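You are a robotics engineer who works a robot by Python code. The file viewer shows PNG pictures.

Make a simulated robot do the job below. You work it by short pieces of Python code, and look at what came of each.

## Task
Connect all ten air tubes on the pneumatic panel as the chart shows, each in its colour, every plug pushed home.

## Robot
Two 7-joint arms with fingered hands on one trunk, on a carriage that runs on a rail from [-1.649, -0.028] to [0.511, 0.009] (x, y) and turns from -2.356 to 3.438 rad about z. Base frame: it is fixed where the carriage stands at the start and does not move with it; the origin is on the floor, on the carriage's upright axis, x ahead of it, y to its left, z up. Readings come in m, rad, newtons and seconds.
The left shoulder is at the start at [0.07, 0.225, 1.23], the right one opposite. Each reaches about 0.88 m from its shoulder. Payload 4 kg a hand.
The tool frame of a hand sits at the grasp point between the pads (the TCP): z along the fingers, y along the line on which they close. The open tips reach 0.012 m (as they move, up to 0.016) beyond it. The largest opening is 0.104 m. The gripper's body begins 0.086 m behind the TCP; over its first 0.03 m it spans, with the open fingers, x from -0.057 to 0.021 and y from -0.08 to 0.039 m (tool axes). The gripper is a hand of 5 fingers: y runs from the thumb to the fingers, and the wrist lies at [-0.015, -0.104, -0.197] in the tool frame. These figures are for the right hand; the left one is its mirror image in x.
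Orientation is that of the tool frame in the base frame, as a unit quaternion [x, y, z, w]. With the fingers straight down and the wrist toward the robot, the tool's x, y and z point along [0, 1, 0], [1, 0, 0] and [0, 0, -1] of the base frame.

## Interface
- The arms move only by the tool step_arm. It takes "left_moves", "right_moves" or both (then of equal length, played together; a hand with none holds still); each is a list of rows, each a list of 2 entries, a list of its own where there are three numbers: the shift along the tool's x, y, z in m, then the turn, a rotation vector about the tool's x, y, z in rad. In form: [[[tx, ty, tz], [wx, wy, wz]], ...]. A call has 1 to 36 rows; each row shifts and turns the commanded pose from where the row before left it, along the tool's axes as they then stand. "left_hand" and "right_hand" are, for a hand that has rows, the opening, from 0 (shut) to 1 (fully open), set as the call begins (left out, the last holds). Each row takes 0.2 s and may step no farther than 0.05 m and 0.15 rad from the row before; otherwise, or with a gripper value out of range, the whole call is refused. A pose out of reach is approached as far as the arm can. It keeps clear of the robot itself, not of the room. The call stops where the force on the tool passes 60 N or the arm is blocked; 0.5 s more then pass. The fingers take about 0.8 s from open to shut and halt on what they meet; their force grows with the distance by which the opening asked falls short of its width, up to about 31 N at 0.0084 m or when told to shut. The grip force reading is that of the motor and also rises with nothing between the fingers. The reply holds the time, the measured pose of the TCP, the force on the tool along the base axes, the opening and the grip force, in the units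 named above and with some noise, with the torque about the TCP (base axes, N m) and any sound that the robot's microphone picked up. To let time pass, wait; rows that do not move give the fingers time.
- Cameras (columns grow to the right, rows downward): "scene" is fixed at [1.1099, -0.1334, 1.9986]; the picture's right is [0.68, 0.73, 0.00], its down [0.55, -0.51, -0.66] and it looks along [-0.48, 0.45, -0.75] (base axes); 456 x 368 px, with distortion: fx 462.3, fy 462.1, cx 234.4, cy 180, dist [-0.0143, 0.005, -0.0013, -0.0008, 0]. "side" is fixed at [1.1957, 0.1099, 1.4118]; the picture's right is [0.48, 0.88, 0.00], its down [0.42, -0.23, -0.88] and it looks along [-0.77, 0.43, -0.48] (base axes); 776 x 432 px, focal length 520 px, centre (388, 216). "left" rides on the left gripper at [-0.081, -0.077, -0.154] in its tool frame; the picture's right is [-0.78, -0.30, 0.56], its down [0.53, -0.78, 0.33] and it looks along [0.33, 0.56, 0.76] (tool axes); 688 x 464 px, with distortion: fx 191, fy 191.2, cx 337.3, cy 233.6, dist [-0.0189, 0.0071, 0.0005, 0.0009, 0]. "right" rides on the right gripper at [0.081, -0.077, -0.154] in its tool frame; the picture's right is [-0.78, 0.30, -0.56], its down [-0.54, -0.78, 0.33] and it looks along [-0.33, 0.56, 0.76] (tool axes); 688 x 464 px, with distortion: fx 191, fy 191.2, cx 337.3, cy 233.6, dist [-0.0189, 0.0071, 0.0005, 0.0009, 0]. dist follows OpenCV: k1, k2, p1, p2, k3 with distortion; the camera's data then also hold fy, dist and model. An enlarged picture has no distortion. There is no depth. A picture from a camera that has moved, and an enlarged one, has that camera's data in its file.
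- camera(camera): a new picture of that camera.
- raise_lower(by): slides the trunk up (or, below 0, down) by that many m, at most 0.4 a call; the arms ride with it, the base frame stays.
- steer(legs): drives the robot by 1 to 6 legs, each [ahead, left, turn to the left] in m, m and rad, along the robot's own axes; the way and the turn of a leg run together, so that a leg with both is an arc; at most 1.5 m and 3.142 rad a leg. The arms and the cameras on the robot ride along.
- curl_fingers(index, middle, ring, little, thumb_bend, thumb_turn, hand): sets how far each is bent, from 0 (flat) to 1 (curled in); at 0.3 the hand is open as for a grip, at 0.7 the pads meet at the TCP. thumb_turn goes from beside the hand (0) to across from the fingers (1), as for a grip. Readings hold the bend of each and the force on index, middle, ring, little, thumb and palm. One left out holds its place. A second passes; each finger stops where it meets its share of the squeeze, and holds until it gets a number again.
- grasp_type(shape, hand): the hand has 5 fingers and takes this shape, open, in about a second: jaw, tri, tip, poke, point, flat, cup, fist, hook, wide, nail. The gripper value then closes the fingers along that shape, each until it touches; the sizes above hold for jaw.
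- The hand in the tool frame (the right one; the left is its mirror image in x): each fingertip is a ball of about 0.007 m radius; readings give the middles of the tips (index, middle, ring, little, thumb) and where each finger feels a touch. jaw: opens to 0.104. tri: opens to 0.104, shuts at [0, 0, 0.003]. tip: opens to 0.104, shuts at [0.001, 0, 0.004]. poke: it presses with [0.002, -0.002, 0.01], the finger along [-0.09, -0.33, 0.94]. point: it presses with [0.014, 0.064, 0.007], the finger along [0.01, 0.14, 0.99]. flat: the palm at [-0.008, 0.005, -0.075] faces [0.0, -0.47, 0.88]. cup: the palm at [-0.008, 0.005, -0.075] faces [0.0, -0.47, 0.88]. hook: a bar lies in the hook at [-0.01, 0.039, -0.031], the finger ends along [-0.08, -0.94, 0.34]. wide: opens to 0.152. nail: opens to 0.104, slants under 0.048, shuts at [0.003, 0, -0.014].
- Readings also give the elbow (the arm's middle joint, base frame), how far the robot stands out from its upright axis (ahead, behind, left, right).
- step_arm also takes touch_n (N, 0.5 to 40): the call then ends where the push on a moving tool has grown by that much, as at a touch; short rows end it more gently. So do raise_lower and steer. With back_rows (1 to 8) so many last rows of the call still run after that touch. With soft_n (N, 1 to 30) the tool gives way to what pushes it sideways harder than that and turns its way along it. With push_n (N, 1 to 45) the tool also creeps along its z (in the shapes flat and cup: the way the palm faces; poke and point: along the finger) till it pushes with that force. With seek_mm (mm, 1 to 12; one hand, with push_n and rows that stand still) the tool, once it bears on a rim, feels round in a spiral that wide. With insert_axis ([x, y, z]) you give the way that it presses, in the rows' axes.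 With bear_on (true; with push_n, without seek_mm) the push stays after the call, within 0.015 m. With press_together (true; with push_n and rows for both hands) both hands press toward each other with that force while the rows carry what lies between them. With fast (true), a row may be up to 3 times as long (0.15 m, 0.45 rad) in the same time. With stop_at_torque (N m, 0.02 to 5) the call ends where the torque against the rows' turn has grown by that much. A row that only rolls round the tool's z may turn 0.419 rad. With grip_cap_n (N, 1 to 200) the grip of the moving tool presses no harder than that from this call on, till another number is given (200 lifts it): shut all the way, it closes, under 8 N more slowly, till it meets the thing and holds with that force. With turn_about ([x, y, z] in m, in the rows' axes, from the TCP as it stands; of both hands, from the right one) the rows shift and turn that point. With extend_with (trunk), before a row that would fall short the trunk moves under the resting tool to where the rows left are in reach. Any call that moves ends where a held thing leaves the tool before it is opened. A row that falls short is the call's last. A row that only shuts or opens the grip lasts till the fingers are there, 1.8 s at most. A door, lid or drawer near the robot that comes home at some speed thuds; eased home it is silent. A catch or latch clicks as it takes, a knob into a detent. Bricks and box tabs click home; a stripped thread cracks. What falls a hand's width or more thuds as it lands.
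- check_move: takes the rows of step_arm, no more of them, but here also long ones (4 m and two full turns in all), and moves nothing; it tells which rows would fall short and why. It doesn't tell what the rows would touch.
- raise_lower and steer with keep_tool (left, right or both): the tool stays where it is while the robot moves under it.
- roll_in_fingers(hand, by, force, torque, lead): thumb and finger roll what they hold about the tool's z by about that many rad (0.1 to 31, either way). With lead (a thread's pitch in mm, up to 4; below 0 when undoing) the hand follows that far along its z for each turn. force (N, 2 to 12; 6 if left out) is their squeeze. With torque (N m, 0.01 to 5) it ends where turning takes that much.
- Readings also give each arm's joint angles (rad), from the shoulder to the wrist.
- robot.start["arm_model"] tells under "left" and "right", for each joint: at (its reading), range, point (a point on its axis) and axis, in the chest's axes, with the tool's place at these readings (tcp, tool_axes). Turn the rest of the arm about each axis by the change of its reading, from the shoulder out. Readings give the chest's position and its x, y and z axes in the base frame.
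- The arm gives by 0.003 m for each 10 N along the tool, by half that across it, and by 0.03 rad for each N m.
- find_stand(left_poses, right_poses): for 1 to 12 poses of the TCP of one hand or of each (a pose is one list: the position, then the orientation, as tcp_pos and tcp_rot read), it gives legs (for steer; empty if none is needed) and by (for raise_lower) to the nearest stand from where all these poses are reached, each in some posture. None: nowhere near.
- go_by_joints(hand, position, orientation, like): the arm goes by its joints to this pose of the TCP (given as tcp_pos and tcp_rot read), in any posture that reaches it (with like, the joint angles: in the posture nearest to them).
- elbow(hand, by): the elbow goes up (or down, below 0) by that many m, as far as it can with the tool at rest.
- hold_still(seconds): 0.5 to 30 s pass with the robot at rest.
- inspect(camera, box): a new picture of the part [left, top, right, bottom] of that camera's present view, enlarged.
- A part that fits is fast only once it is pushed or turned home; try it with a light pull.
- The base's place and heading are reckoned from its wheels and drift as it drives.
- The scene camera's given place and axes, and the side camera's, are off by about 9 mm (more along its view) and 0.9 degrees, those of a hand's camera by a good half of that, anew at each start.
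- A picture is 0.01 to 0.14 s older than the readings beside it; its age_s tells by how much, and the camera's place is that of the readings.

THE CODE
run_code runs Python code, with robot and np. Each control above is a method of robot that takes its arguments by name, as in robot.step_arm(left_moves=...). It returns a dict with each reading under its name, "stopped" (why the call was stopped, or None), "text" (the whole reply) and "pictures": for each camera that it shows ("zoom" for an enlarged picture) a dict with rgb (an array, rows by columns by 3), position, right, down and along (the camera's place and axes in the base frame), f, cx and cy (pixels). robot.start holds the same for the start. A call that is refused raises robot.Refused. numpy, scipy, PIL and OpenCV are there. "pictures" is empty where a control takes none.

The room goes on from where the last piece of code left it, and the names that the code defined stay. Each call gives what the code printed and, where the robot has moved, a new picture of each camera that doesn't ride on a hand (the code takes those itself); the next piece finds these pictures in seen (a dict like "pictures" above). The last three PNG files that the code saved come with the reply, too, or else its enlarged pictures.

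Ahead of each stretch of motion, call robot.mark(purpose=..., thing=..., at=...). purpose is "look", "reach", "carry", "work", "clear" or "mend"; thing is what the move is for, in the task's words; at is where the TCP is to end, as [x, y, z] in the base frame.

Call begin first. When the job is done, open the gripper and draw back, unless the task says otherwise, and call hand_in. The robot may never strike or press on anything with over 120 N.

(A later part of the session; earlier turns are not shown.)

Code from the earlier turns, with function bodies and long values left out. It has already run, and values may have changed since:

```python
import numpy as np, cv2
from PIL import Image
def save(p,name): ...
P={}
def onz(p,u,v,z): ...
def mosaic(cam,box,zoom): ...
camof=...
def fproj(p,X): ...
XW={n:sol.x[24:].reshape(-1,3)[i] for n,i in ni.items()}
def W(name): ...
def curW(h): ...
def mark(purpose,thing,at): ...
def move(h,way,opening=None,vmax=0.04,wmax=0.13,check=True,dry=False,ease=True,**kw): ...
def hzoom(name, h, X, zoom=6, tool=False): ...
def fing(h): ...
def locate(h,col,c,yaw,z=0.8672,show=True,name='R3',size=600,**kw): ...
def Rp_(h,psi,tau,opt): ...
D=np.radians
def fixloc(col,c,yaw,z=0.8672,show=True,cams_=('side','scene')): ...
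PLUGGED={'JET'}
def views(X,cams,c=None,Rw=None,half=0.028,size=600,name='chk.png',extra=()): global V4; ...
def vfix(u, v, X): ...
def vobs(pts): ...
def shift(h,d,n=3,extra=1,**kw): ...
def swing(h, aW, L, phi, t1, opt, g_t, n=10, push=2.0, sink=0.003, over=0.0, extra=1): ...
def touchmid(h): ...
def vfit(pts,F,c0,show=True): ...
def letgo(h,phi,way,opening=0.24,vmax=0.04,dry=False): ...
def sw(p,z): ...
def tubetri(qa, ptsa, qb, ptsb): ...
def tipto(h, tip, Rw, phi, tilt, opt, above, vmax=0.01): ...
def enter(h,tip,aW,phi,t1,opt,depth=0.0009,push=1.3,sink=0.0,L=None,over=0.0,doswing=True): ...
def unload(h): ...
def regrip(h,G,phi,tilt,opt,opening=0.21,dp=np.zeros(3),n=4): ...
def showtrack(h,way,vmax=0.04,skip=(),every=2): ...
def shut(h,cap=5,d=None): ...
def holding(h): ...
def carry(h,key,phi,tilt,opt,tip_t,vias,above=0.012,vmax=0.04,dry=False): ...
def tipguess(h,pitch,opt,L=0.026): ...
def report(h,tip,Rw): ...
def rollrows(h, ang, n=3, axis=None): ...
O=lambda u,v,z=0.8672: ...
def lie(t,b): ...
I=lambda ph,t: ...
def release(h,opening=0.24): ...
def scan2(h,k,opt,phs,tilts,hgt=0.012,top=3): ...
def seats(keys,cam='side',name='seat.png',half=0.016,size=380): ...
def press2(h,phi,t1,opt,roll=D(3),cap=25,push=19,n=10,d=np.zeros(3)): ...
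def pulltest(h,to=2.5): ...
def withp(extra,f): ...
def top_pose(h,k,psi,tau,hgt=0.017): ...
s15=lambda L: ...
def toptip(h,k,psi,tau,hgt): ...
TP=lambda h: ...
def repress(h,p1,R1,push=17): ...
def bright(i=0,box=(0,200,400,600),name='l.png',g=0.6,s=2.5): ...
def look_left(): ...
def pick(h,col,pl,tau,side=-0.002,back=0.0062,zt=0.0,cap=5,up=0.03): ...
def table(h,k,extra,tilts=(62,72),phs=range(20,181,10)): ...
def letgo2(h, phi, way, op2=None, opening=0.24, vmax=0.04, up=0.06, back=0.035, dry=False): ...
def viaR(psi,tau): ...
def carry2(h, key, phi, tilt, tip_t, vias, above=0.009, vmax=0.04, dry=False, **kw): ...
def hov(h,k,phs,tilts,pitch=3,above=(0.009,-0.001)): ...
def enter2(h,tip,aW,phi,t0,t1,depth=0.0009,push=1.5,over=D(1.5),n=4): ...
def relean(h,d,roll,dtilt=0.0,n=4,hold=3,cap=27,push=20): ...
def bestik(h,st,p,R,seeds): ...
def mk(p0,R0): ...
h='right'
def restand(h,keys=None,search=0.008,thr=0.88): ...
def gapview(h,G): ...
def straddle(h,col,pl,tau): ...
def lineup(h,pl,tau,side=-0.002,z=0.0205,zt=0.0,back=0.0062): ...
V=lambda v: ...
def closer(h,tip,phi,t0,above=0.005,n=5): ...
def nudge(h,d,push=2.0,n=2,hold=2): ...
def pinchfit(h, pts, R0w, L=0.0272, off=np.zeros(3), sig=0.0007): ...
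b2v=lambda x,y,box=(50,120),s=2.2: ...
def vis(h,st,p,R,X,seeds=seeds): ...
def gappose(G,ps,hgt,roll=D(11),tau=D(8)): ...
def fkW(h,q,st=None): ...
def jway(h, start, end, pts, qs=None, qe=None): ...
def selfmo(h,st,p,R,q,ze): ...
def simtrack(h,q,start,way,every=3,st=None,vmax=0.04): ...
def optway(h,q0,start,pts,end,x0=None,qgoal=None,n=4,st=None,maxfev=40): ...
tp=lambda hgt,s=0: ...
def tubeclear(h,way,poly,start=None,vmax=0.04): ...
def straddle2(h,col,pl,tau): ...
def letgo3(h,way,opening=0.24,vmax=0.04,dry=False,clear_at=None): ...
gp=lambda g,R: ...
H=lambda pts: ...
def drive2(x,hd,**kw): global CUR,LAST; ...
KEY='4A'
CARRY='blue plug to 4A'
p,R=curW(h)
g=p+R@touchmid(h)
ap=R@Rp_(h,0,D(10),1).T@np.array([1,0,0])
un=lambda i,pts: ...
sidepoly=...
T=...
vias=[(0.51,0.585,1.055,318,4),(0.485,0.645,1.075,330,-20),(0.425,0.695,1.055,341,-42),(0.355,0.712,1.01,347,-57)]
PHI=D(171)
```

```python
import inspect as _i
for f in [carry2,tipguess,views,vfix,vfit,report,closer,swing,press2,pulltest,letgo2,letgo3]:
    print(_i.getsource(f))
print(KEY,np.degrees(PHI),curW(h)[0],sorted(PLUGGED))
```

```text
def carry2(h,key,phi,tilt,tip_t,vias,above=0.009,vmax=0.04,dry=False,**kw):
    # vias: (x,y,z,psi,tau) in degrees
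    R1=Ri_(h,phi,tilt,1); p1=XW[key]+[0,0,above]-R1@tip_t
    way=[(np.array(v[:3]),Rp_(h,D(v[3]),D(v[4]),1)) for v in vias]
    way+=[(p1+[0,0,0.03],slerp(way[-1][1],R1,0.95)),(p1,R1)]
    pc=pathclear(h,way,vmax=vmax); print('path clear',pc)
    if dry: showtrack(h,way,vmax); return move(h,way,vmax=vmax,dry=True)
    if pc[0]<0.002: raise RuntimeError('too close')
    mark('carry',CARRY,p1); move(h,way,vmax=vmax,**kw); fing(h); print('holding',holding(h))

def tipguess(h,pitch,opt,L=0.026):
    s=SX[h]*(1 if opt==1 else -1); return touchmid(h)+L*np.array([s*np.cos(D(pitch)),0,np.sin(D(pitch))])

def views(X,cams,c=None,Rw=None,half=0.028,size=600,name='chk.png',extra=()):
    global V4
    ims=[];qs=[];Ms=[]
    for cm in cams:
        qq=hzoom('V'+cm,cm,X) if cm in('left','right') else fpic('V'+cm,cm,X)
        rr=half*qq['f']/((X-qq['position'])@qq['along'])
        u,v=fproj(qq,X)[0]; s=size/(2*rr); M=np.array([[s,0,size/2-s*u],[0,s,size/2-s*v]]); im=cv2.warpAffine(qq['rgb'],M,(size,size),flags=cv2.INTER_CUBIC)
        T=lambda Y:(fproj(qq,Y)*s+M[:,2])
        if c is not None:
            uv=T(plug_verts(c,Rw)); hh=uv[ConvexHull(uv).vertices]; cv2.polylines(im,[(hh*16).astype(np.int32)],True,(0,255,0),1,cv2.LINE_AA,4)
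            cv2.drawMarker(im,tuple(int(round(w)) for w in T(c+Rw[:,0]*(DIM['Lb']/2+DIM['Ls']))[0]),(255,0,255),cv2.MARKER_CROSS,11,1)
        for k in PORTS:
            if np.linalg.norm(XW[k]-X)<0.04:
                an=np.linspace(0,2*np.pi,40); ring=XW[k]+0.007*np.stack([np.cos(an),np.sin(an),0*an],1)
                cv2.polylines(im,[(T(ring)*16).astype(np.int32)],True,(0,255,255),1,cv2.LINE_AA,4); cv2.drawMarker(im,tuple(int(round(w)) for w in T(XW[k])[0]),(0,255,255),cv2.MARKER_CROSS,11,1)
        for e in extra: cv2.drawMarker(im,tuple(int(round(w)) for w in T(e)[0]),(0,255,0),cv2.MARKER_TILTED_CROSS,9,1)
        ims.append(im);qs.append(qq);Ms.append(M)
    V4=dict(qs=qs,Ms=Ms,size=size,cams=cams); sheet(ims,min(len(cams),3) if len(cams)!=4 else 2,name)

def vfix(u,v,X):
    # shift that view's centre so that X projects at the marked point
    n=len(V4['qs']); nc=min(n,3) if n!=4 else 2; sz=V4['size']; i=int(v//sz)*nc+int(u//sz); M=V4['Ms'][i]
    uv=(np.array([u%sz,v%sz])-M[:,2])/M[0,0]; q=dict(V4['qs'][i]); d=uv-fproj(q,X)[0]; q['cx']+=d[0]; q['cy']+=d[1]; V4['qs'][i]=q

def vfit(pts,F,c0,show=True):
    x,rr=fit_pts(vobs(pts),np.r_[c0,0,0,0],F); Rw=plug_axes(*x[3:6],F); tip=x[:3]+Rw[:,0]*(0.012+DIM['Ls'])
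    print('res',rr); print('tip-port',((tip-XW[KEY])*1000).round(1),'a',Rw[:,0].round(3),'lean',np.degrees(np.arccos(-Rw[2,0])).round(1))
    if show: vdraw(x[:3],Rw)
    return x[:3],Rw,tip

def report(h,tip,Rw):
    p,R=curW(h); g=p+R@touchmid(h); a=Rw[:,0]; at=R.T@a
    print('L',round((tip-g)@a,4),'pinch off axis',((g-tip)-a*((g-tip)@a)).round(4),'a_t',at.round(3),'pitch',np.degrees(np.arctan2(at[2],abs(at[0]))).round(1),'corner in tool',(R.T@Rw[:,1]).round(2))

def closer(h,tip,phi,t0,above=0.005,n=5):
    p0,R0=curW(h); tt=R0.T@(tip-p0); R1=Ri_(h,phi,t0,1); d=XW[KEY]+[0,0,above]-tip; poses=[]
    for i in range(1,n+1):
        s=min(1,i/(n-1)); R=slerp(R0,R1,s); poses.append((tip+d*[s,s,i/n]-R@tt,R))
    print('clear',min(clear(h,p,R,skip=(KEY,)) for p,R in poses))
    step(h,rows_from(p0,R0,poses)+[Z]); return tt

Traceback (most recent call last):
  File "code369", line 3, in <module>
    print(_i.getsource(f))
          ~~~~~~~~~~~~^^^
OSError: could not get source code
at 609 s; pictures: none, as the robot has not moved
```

```python
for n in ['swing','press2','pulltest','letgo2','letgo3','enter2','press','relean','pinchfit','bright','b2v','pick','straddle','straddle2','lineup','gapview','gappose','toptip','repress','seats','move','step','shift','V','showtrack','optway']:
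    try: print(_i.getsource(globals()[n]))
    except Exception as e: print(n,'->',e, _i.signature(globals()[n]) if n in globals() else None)
print(KEY,np.degrees(PHI),curW(h)[0],sorted(PLUGGED))
```

```text
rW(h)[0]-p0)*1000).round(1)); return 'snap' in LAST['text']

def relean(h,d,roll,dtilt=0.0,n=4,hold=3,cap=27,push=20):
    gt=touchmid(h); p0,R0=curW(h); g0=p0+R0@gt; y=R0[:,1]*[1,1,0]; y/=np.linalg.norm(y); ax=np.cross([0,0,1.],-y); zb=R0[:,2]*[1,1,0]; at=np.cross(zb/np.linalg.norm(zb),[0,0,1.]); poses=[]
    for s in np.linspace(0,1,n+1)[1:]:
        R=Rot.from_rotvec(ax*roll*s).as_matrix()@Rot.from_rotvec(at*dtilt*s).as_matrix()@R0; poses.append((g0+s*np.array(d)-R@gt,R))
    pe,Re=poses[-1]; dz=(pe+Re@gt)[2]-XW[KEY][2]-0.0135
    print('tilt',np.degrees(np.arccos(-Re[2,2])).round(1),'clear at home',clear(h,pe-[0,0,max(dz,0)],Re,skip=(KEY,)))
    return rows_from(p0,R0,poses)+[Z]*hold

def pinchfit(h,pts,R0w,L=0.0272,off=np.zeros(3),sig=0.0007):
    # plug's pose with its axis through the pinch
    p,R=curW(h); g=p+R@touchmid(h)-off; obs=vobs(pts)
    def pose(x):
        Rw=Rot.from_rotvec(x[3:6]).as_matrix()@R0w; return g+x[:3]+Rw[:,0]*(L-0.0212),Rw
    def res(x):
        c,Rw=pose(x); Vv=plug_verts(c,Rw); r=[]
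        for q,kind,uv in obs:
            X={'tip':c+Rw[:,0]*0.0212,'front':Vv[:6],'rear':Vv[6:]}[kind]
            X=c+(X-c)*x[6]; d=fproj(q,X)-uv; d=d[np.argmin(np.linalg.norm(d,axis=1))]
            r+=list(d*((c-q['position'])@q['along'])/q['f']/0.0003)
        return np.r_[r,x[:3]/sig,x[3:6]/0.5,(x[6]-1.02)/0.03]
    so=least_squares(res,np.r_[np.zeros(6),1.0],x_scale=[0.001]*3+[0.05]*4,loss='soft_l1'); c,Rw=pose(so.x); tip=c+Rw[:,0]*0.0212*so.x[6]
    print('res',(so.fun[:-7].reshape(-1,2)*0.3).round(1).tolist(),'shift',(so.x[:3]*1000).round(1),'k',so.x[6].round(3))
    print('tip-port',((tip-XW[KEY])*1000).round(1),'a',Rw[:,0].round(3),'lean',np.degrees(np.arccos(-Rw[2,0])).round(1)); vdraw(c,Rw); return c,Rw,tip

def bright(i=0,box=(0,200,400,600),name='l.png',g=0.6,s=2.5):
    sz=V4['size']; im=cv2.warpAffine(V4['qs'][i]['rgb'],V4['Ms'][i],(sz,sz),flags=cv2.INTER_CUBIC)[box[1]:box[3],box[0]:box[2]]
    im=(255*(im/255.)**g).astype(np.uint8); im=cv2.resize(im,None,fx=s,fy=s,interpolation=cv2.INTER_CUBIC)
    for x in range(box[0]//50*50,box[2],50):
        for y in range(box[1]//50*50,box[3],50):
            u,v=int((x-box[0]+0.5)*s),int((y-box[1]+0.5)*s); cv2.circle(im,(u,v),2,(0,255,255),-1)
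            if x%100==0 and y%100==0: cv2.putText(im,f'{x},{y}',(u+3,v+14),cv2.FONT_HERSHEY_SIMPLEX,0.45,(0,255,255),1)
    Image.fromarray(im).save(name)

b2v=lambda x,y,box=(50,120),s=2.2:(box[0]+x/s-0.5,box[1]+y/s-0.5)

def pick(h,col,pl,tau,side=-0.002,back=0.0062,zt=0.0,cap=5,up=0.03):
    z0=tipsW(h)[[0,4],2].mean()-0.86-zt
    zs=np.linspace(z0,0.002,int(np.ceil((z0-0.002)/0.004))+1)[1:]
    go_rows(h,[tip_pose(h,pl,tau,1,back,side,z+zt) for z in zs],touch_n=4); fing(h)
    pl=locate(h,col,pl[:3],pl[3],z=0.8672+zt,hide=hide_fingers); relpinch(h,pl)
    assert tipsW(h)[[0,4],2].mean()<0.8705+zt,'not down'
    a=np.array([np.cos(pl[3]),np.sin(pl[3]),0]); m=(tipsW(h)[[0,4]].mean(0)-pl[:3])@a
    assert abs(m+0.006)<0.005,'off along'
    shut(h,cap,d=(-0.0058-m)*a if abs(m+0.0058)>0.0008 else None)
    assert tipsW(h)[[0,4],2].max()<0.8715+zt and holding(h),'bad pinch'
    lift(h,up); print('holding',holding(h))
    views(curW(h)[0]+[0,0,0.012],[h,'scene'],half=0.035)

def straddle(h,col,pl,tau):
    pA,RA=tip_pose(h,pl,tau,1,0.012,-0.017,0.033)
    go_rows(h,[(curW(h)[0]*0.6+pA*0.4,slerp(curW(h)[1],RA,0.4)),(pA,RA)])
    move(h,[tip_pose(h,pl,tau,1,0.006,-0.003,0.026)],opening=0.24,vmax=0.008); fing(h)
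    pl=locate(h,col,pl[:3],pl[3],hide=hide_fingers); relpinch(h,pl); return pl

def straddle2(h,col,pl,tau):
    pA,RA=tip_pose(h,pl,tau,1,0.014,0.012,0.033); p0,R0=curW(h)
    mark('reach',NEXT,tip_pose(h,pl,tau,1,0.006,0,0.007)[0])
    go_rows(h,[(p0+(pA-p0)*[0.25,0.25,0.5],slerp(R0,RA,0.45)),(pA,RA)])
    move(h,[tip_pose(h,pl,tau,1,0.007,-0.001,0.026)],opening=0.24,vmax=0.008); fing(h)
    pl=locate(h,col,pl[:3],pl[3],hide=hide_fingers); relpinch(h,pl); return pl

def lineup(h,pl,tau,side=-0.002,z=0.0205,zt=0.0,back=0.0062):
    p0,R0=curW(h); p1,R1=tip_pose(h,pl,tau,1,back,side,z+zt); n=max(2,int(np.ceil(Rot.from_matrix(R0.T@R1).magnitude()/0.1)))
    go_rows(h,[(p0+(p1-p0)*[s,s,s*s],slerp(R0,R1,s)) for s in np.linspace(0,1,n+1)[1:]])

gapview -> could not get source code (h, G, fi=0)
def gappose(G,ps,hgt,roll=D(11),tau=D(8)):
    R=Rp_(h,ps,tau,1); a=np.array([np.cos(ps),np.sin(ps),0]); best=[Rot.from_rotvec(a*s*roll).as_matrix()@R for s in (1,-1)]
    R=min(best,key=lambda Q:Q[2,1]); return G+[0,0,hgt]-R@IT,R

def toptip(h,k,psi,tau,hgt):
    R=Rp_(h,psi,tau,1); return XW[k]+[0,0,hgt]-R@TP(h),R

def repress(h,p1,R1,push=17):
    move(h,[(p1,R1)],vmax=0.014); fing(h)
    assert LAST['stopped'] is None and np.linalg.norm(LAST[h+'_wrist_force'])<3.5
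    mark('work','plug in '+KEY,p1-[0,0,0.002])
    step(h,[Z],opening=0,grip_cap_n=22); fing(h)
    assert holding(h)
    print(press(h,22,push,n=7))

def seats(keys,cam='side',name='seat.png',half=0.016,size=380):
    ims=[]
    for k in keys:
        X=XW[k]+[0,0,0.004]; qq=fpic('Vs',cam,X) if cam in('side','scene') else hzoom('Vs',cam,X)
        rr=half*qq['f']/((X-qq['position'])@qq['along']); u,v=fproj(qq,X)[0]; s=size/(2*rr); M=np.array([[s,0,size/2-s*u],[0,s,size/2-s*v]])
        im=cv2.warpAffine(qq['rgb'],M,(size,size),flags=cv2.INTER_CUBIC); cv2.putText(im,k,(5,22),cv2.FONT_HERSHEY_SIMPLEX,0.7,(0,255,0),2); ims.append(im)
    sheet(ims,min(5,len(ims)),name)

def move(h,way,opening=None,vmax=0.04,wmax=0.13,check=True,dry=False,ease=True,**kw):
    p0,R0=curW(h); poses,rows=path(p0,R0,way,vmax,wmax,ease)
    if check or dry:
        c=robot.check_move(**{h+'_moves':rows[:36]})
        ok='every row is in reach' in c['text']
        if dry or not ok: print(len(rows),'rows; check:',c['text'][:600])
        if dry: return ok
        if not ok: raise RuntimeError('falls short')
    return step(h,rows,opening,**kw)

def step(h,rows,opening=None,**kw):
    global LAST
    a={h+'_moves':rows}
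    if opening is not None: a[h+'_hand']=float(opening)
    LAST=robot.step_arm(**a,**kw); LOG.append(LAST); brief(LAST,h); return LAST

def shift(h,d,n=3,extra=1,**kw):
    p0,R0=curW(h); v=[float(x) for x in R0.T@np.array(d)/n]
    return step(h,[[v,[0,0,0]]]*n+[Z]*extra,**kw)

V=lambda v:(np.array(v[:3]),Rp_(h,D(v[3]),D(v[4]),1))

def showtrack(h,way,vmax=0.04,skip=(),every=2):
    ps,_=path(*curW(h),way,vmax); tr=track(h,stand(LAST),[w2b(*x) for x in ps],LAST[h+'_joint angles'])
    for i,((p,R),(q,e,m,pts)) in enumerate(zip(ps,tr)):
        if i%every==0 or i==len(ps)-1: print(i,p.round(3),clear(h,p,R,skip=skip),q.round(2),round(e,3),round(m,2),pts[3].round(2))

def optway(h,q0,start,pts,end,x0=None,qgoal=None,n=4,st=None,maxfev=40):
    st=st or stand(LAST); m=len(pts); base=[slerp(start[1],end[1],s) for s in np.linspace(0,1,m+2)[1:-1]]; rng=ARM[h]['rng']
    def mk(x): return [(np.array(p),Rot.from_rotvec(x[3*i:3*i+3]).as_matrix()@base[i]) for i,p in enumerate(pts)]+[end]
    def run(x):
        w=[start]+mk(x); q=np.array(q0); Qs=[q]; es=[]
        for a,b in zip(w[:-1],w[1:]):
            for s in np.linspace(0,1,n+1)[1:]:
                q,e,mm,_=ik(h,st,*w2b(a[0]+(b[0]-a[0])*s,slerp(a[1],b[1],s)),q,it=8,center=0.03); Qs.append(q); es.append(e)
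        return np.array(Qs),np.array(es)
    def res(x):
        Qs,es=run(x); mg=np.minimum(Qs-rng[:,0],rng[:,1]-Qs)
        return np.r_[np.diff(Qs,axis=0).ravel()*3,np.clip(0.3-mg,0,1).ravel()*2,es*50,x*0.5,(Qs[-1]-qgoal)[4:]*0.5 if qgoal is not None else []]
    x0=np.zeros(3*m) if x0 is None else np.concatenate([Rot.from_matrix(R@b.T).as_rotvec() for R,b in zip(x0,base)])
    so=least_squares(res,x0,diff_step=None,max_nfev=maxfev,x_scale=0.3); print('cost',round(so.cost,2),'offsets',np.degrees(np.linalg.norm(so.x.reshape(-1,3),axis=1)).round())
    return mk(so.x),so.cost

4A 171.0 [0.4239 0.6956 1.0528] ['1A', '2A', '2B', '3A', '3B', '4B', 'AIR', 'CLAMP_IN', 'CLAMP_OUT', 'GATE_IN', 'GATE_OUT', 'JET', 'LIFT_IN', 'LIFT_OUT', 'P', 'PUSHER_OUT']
at 609 s; pictures: none, as the robot has not moved
```

```python
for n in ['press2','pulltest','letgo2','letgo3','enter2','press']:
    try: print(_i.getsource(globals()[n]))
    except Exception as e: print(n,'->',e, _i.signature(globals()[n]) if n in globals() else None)
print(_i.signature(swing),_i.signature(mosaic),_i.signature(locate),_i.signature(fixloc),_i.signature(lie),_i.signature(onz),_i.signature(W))
a=robot.camera(camera='side')['pictures']['side']['rgb']; b=robot.camera(camera='scene')['pictures']['scene']['rgb']
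Image.fromarray(cv2.resize(a,None,fx=1.6,fy=1.6,interpolation=cv2.INTER_CUBIC)).save('a.png');Image.fromarray(cv2.resize(b,None,fx=2,fy=2,interpolation=cv2.INTER_CUBIC)).save('b.png')
```

```text
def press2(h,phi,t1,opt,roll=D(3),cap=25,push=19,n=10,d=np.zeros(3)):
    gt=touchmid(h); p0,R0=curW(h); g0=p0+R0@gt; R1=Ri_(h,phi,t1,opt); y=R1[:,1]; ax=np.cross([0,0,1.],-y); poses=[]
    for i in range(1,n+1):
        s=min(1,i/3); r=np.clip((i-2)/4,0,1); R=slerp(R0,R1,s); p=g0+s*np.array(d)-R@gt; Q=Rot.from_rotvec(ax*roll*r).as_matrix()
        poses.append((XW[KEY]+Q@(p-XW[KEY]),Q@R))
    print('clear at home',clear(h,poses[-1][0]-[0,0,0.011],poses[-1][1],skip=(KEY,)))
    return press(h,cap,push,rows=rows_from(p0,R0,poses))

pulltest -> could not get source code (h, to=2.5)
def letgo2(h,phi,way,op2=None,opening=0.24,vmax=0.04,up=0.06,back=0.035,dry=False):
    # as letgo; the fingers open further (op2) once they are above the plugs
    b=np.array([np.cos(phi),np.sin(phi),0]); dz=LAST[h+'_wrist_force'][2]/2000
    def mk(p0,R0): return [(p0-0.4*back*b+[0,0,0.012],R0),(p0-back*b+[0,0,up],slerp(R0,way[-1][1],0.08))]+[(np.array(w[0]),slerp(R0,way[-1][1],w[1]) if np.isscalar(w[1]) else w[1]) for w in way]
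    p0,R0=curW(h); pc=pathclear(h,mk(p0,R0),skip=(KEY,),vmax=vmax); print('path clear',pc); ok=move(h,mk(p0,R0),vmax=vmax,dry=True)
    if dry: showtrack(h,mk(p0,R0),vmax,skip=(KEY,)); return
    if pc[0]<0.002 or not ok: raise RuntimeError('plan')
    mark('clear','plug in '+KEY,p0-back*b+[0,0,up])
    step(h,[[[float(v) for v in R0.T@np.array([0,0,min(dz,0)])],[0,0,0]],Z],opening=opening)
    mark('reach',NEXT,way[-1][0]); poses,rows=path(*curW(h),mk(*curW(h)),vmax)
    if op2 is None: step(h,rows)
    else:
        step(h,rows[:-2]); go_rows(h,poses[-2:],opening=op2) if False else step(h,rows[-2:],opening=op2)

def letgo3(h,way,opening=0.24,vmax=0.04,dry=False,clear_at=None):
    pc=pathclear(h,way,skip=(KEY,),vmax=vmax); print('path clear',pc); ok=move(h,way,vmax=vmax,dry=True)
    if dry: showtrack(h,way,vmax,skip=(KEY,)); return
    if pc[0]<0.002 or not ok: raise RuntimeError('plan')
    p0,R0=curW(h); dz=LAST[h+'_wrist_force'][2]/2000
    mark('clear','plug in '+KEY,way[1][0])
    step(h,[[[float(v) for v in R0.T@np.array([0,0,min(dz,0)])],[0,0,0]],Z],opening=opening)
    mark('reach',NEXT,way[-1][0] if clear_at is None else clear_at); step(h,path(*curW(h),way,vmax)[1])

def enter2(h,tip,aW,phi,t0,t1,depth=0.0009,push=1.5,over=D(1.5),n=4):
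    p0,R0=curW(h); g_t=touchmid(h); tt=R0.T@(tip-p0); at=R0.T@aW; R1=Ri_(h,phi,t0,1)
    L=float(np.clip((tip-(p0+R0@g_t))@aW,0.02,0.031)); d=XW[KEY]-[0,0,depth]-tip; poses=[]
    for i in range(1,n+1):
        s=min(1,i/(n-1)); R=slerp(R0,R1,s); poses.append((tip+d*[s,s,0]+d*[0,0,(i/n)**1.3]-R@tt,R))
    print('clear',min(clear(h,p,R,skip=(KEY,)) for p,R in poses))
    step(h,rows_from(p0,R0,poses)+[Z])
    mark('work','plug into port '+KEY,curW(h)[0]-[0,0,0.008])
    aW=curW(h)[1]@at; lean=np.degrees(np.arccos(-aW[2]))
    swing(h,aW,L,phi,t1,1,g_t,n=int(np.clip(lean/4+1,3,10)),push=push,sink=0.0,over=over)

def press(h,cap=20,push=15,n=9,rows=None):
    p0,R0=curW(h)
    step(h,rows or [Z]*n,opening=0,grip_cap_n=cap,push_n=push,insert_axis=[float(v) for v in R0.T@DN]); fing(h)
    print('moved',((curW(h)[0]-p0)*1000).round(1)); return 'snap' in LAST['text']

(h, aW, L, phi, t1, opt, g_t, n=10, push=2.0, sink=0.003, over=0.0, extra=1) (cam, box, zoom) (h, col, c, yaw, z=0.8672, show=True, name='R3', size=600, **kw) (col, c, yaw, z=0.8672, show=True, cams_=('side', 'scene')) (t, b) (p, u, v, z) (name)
at 609 s; pictures: a.png, b.png
```

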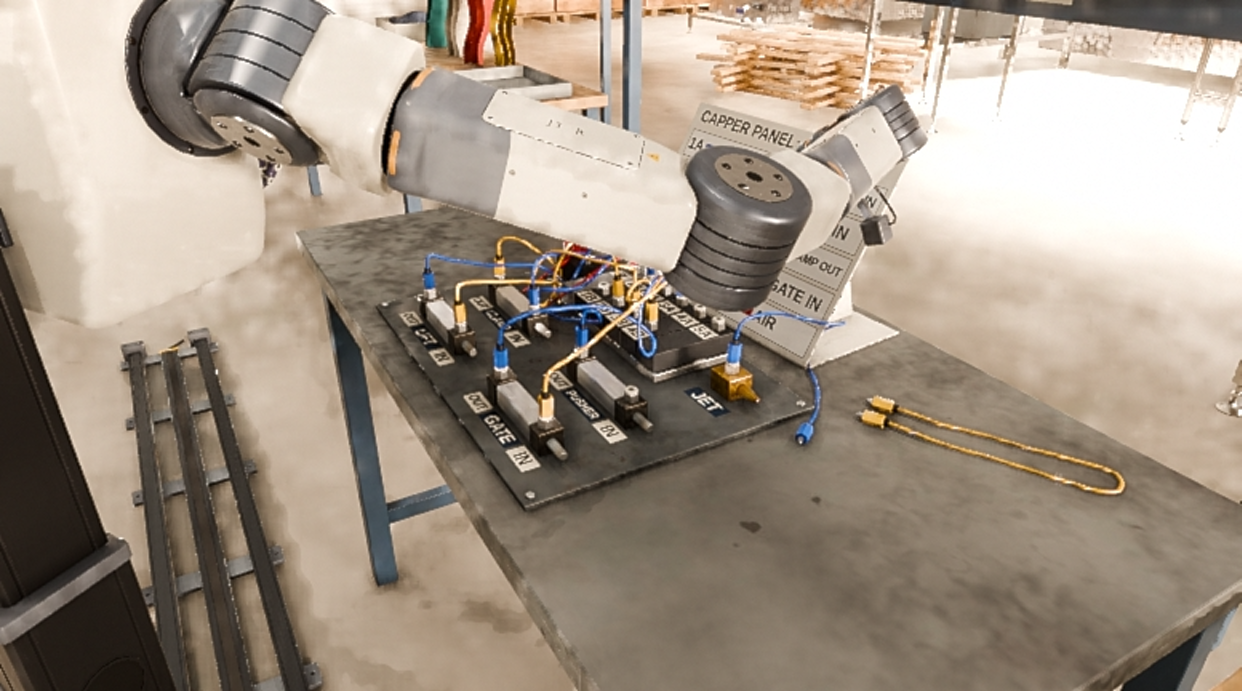

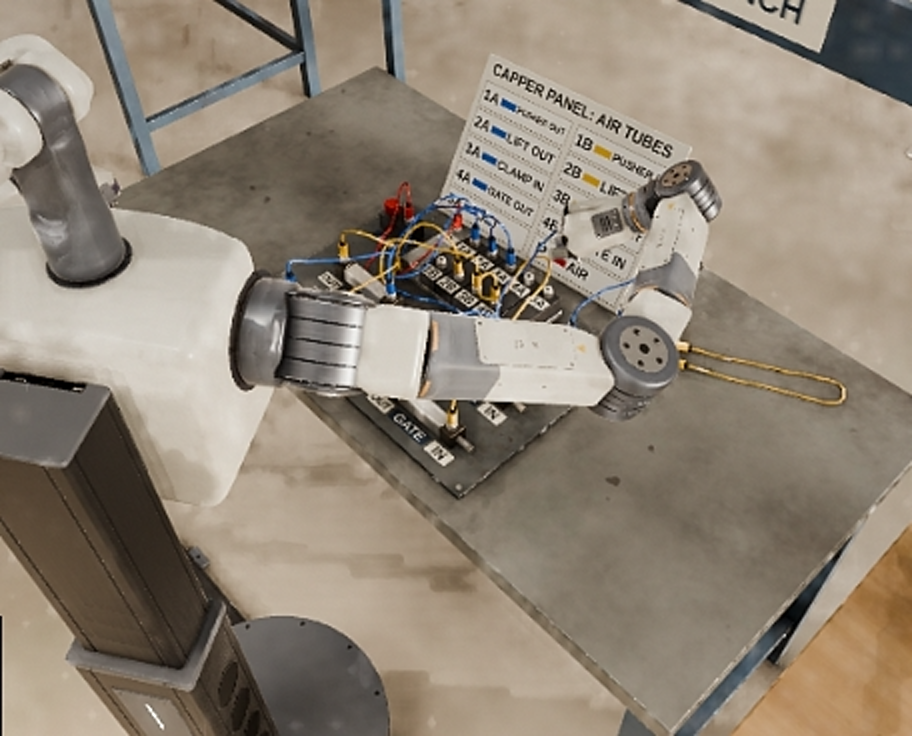

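```python
carry2(h,KEY,PHI,D(64),tipguess(h,8,1),[(0.355,0.712,1.01,347,-57)],vmax=0.03)
views(XW[KEY]+[0,0,0.012],[h,'side','scene'],half=0.026)
bright(0,box=(50,120,600,520),s=2.2,g=0.7)
```

```text
path clear (0.0226, 'i_tip', 'p3A', 7)
t 610.7 stopped None | pos [0.3152, 0.7092, 0.9545] F [0.2, 0.4, -0.5] T [-0.02, 0.0, -0.01] open 0.0078 grip 7.8
   q [0.827, 0.717, -0.616, 0.634, -1.028, 1.67, 0.023] elbow [0.5915, 0.4886, 1.1323] chest [0.3939, 0.0072, 1.2998] base [0.3969, 0.0069, 2.195]
    ['right_touch: [[0.0036, 0.005, -0.015], -, -, -, [0.0024, -0.009, -0.0129]]', "right joints allow a turn about the tool's z of: [5.934, -2.793]", 'stops so far: 1, the hardest at 72 N']
   tips [0.0026, 0.0097, -0.0142] [0.0014, -0.0136, -0.0152] ff [8.5, 0.0, 0.1, 0.0, 8.3, 0.0] tipsW [[0.3258, 0.6964, 0.9585], [0.3299, 0.7193, 0.96]]
holding True
at 611 s; pictures: scene, side, chk.png, l.png
```

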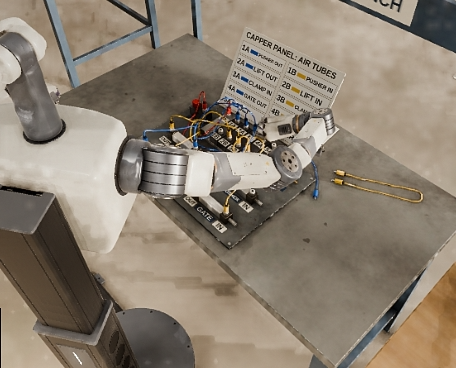

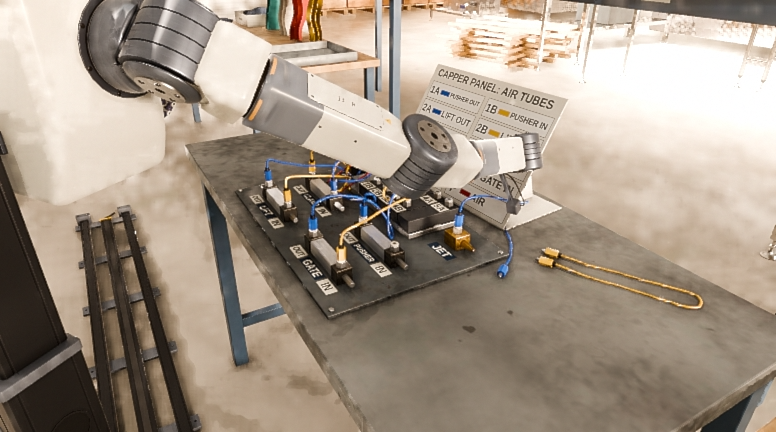

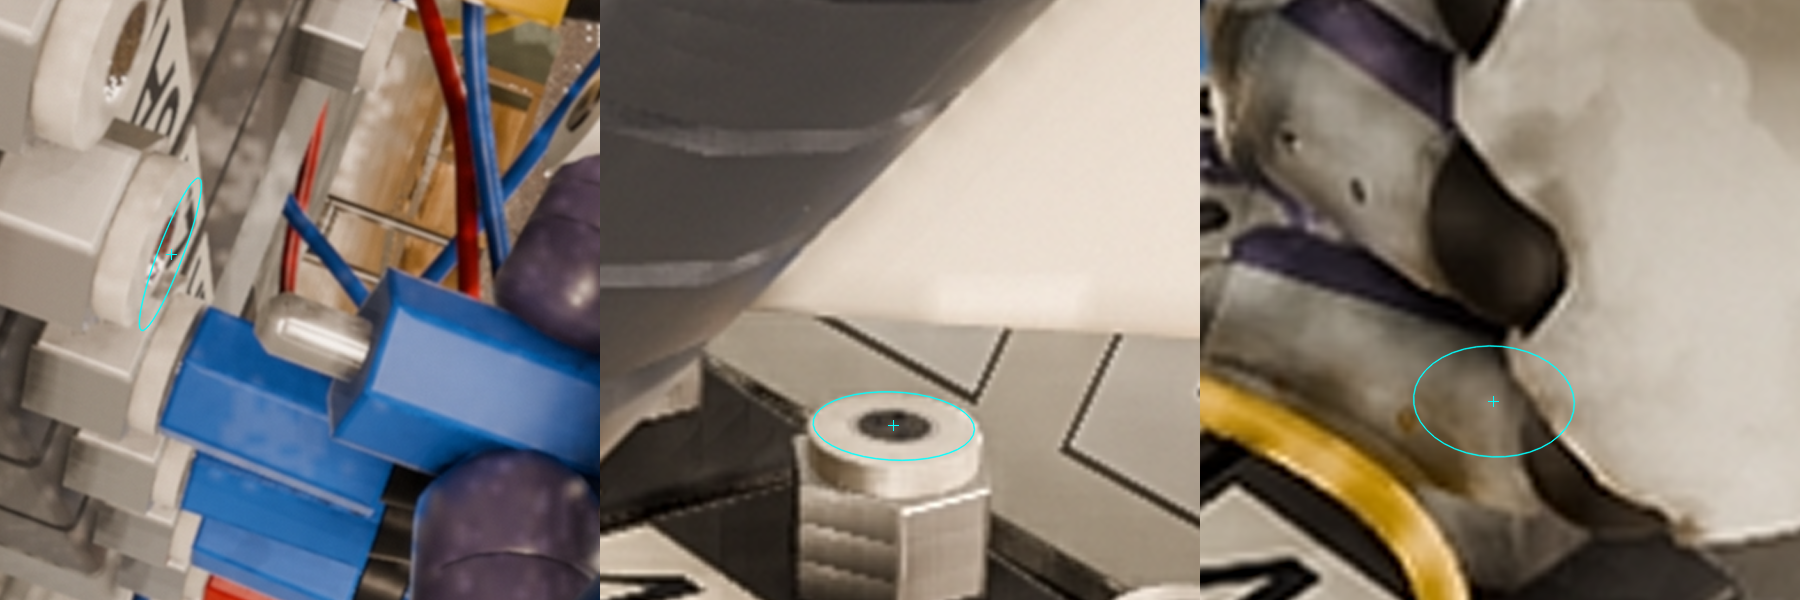

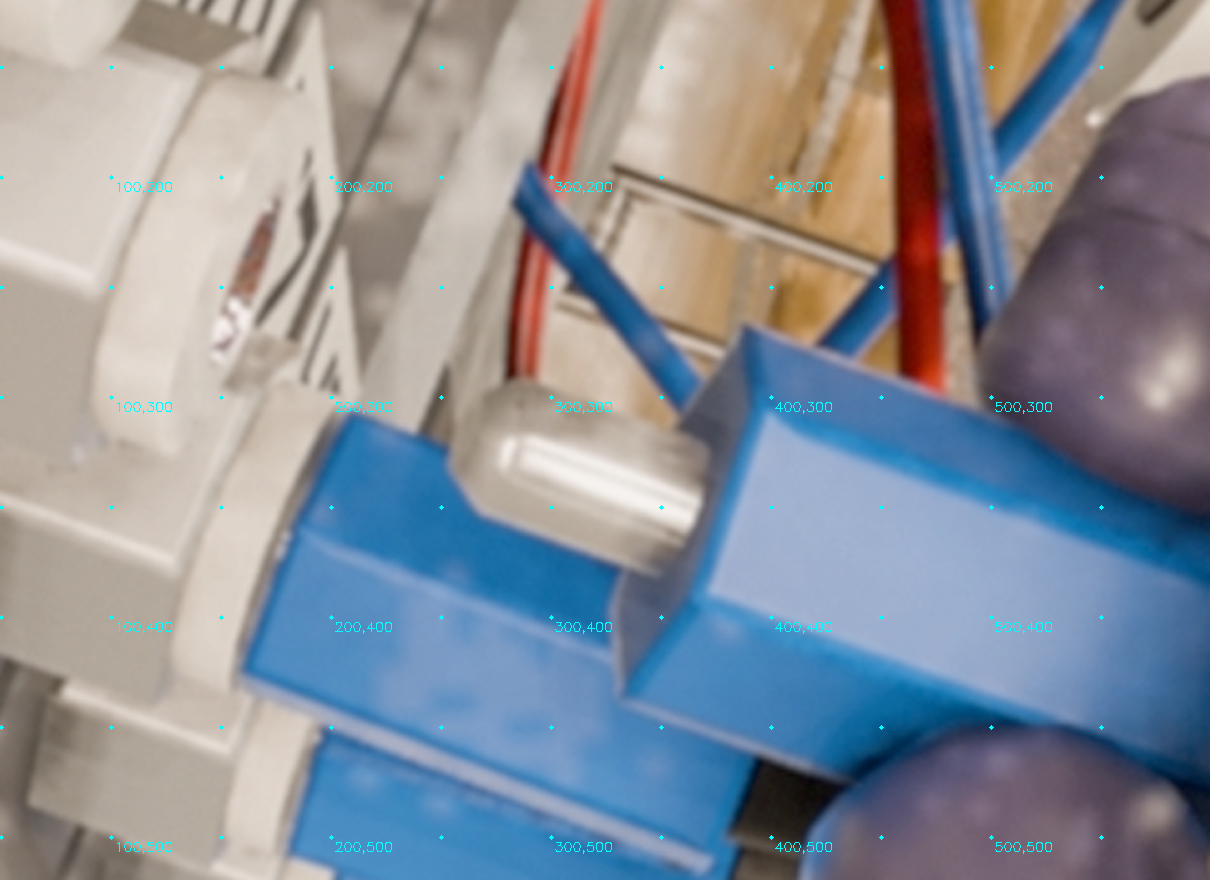

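```python
vfix(*b2v(246,281),XW[KEY])
p,R=curW(h)
pts=[('tip',*b2v(466,432)),('front',*b2v(750,326)),('front',*b2v(763,410)),('front',*b2v(708,592)),('front',*b2v(626,696)),('front',*b2v(613,606))]
cW,Rw,tip=pinchfit(h,pts,R@Rp_(h,0,D(8),1).T,L=0.0275,off=np.array([-0.001,0.0012,-0.0005])); report(h,tip,Rw)
print('touchmid W',p+R@touchmid(h), 'guess tip',(p+R@tipguess(h,8,1)-XW[KEY])*1000)
```

```text
res [[0.4, 0.1], [-0.3, -0.4], [0.0, -0.4], [-0.2, 0.2], [0.0, 0.1], [-0.0, -0.1]] shift [-0.3  2.2  0.9] k 0.963
tip-port [ 1.6  3.1 10.9] a [ 0.275  0.094 -0.957] lean 16.9
L 0.0256 pinch off axis [-0.001  -0.0011 -0.0004] a_t [ 0.971 -0.138  0.195] pitch 11.3 corner in tool [ 0.04 -0.72 -0.7 ]
touchmid W [0.3276 0.7079 0.958 ] guess tip [ 1.6055 -1.779  10.3314]
at 611 s; pictures: chk.png
```

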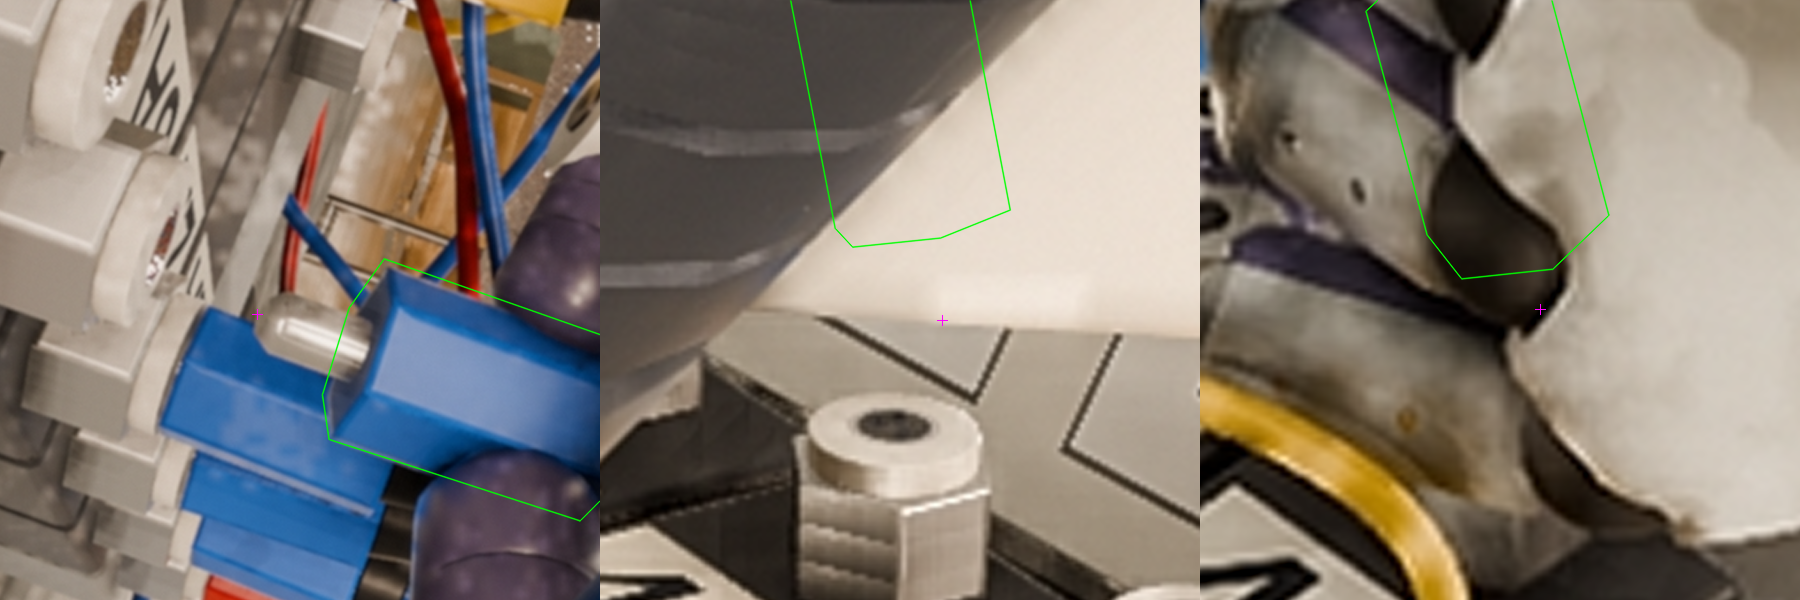

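```python
views(XW[KEY]+[0,0,0.012],[h],half=0.026)
q=V4['qs'][0]; los=XW[KEY]-q['position']; print('cam',q['position'],'los',los/np.linalg.norm(los),np.linalg.norm(los))
cW0,Rw0,tip0=pinchfit(h,pts,R@Rp_(h,0,D(8),1).T,L=0.027,off=np.zeros(3),sig=0.001); report(h,tip0,Rw0)
o=vobs([('p',*b2v(246,281))])[0]; d=fproj(q,XW[KEY])[0]-o[2]; print('port px off',d, d*np.linalg.norm(los)/q['f']*1000, q['right'],q['down'])
```

```text
cam [0.5021 0.7566 0.9505] los [-0.9495 -0.2724 -0.1554] 0.17693614694900262
res [[0.4, 0.0], [-0.1, -0.3], [0.1, -0.4], [-0.2, 0.3], [-0.0, 0.2], [0.0, 0.0]] shift [-0.3  0.7  0.2] k 0.973
tip-port [0.5 2.5 9.8] a [ 0.275  0.084 -0.958] lean 16.7
L 0.0263 pinch off axis [ 0.0003 -0.0008  0.    ] a_t [ 0.973 -0.128  0.194] pitch 11.3 corner in tool [ 0.04 -0.72 -0.7 ]
port px off [5.1872 3.545 ] [0.8142 0.5565] [ 0.0949 -0.3205  0.9425] [-0.4048  0.8525  0.3307]
at 611 s; pictures: chk.png
```

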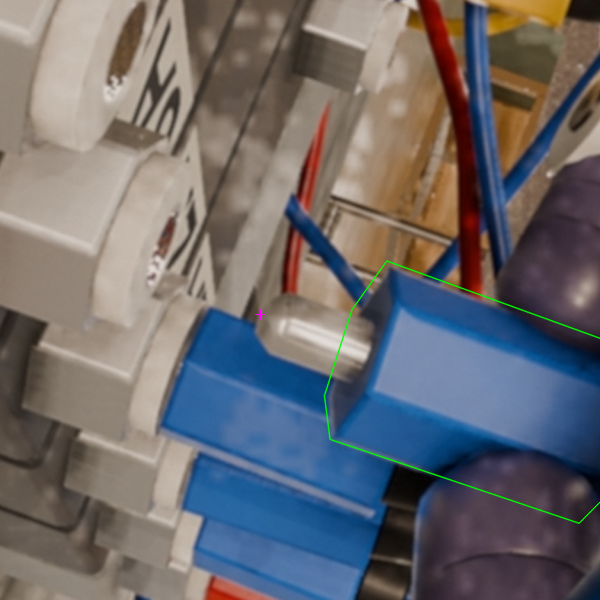

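```python
tip=XW[KEY]+np.array([0.0009,0.0028,0.0107]); Rw=Rw0
Rt=curW(h)[1].T@Rw
mark('carry',CARRY,curW(h)[0]-[0,0.003,0.012])
tt=closer(h,tip,PHI,D(71),above=-0.0015); fing(h)
views(XW[KEY]+[0,0,0.008],[h,'side'],half=0.022)
```

```text
clear (0.0185, 'i_pip', 'p4B')
t 612.4 stopped None | pos [0.3181, 0.7044, 0.9456] F [-0.6, 0.3, 1.0] T [0.06, -0.03, 0.03] open 0.0077 grip 8.0
   q [0.808, 0.681, -0.578, 0.525, -0.981, 1.721, -0.136] elbow [0.5782, 0.483, 1.1264] chest [0.3941, 0.0071, 1.2998] base [0.3969, 0.0069, 2.195]
    ['right_touch: [[0.0028, 0.0058, -0.0137], -, -, -, [0.0021, -0.0092, -0.0128]]', "right joints allow a turn about the tool's z of: [0.349, -5.411]", 'stops so far: 1, the hardest at 72 N']
   tips [0.004, 0.01, -0.0139] [0.0014, -0.0136, -0.0152] ff [7.8, 0.1, 0.0, 0.0, 8.4, 0.0] tipsW [[0.3293, 0.6913, 0.9463], [0.3333, 0.7145, 0.9492]]
at 612 s; pictures: scene, side, chk.png
```

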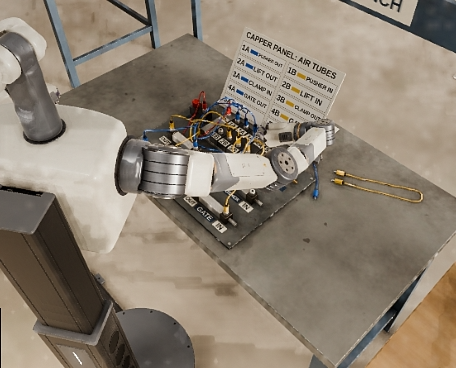

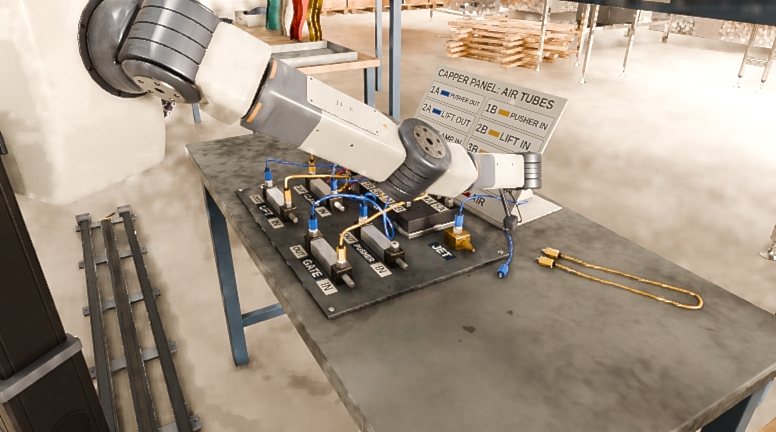

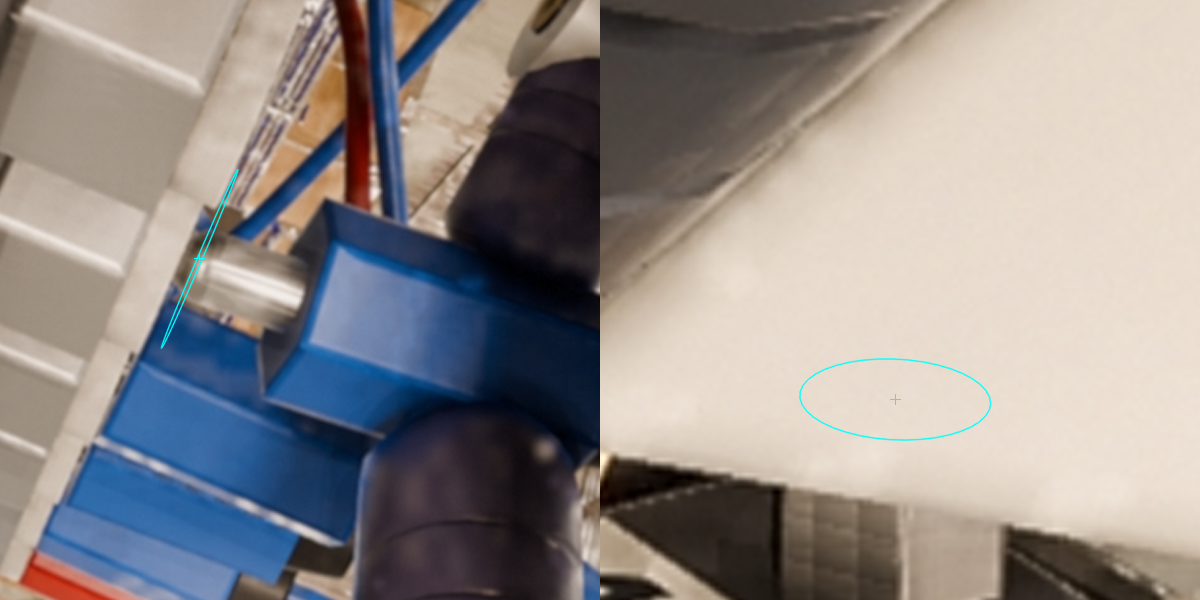

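```python
mark('work','plug into port '+KEY,curW(h)[0]-[0,0,0.009])
shift(h,[0,0,-0.0022],n=2); fing(h)
views(XW[KEY]+[0,0,0.008],[h],half=0.022)
```

```text
t 613.1 stopped None | pos [0.3185, 0.7047, 0.9454] F [0.1, -0.4, 1.5] T [0.03, -0.05, -0.02] open 0.0077 grip 8.1
   q [0.812, 0.677, -0.581, 0.517, -0.983, 1.723, -0.141] elbow [0.5807, 0.487, 1.129] chest [0.3941, 0.0068, 1.2998] base [0.3969, 0.0069, 2.195]
    ['right_touch: [[0.003, 0.0049, -0.0141], -, -, -, [0.0023, -0.0093, -0.0122]]', "right joints allow a turn about the tool's z of: [0.349, -5.411]", 'stops so far: 1, the hardest at 72 N']
   tips [0.004, 0.01, -0.0139] [0.0008, -0.0146, -0.0149] ff [7.8, 0.0, 0.0, 0.0, 8.5, 0.0] tipsW [[0.3297, 0.6916, 0.9461], [0.3334, 0.7159, 0.9495]]
at 613 s; pictures: scene, side, chk.png
```

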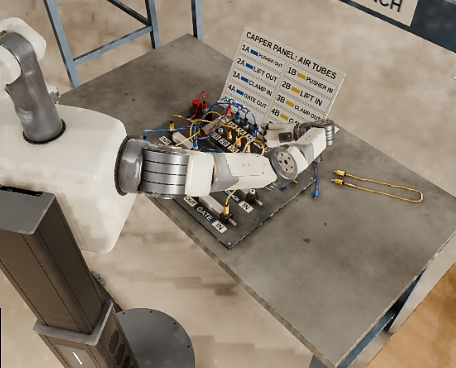

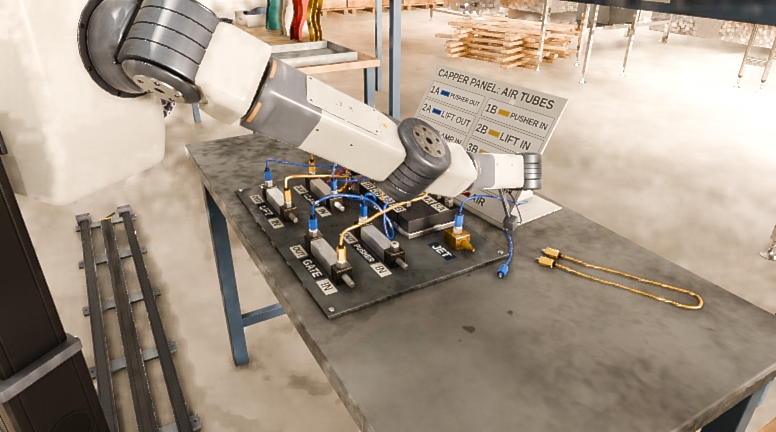

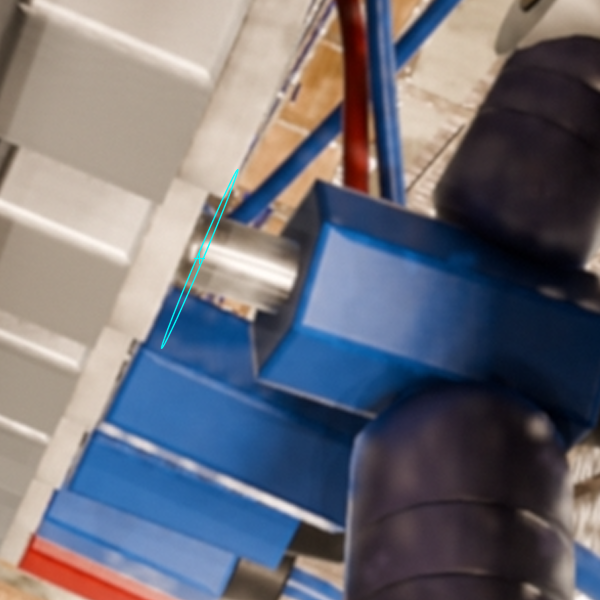

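```python
views(XW[KEY]+[0,0,0.002],[h,'scene'],half=0.012)
bright(0,box=(100,100,500,500),s=2.2,g=0.8)
r=robot.hold_still(seconds=0.5) if False else None
p,R=curW(h); print(((p+R@touchmid(h)-XW[KEY])*1000).round(1),((p+R@tt-XW[KEY])*1000).round(1),(R@Rt)[:,0])
```

```text
[-3.6 -4.5 24.2] [ 1.4 -1.  -0.8] [ 0.1517  0.1075 -0.9826]
at 613 s; pictures: chk.png, l.png
```

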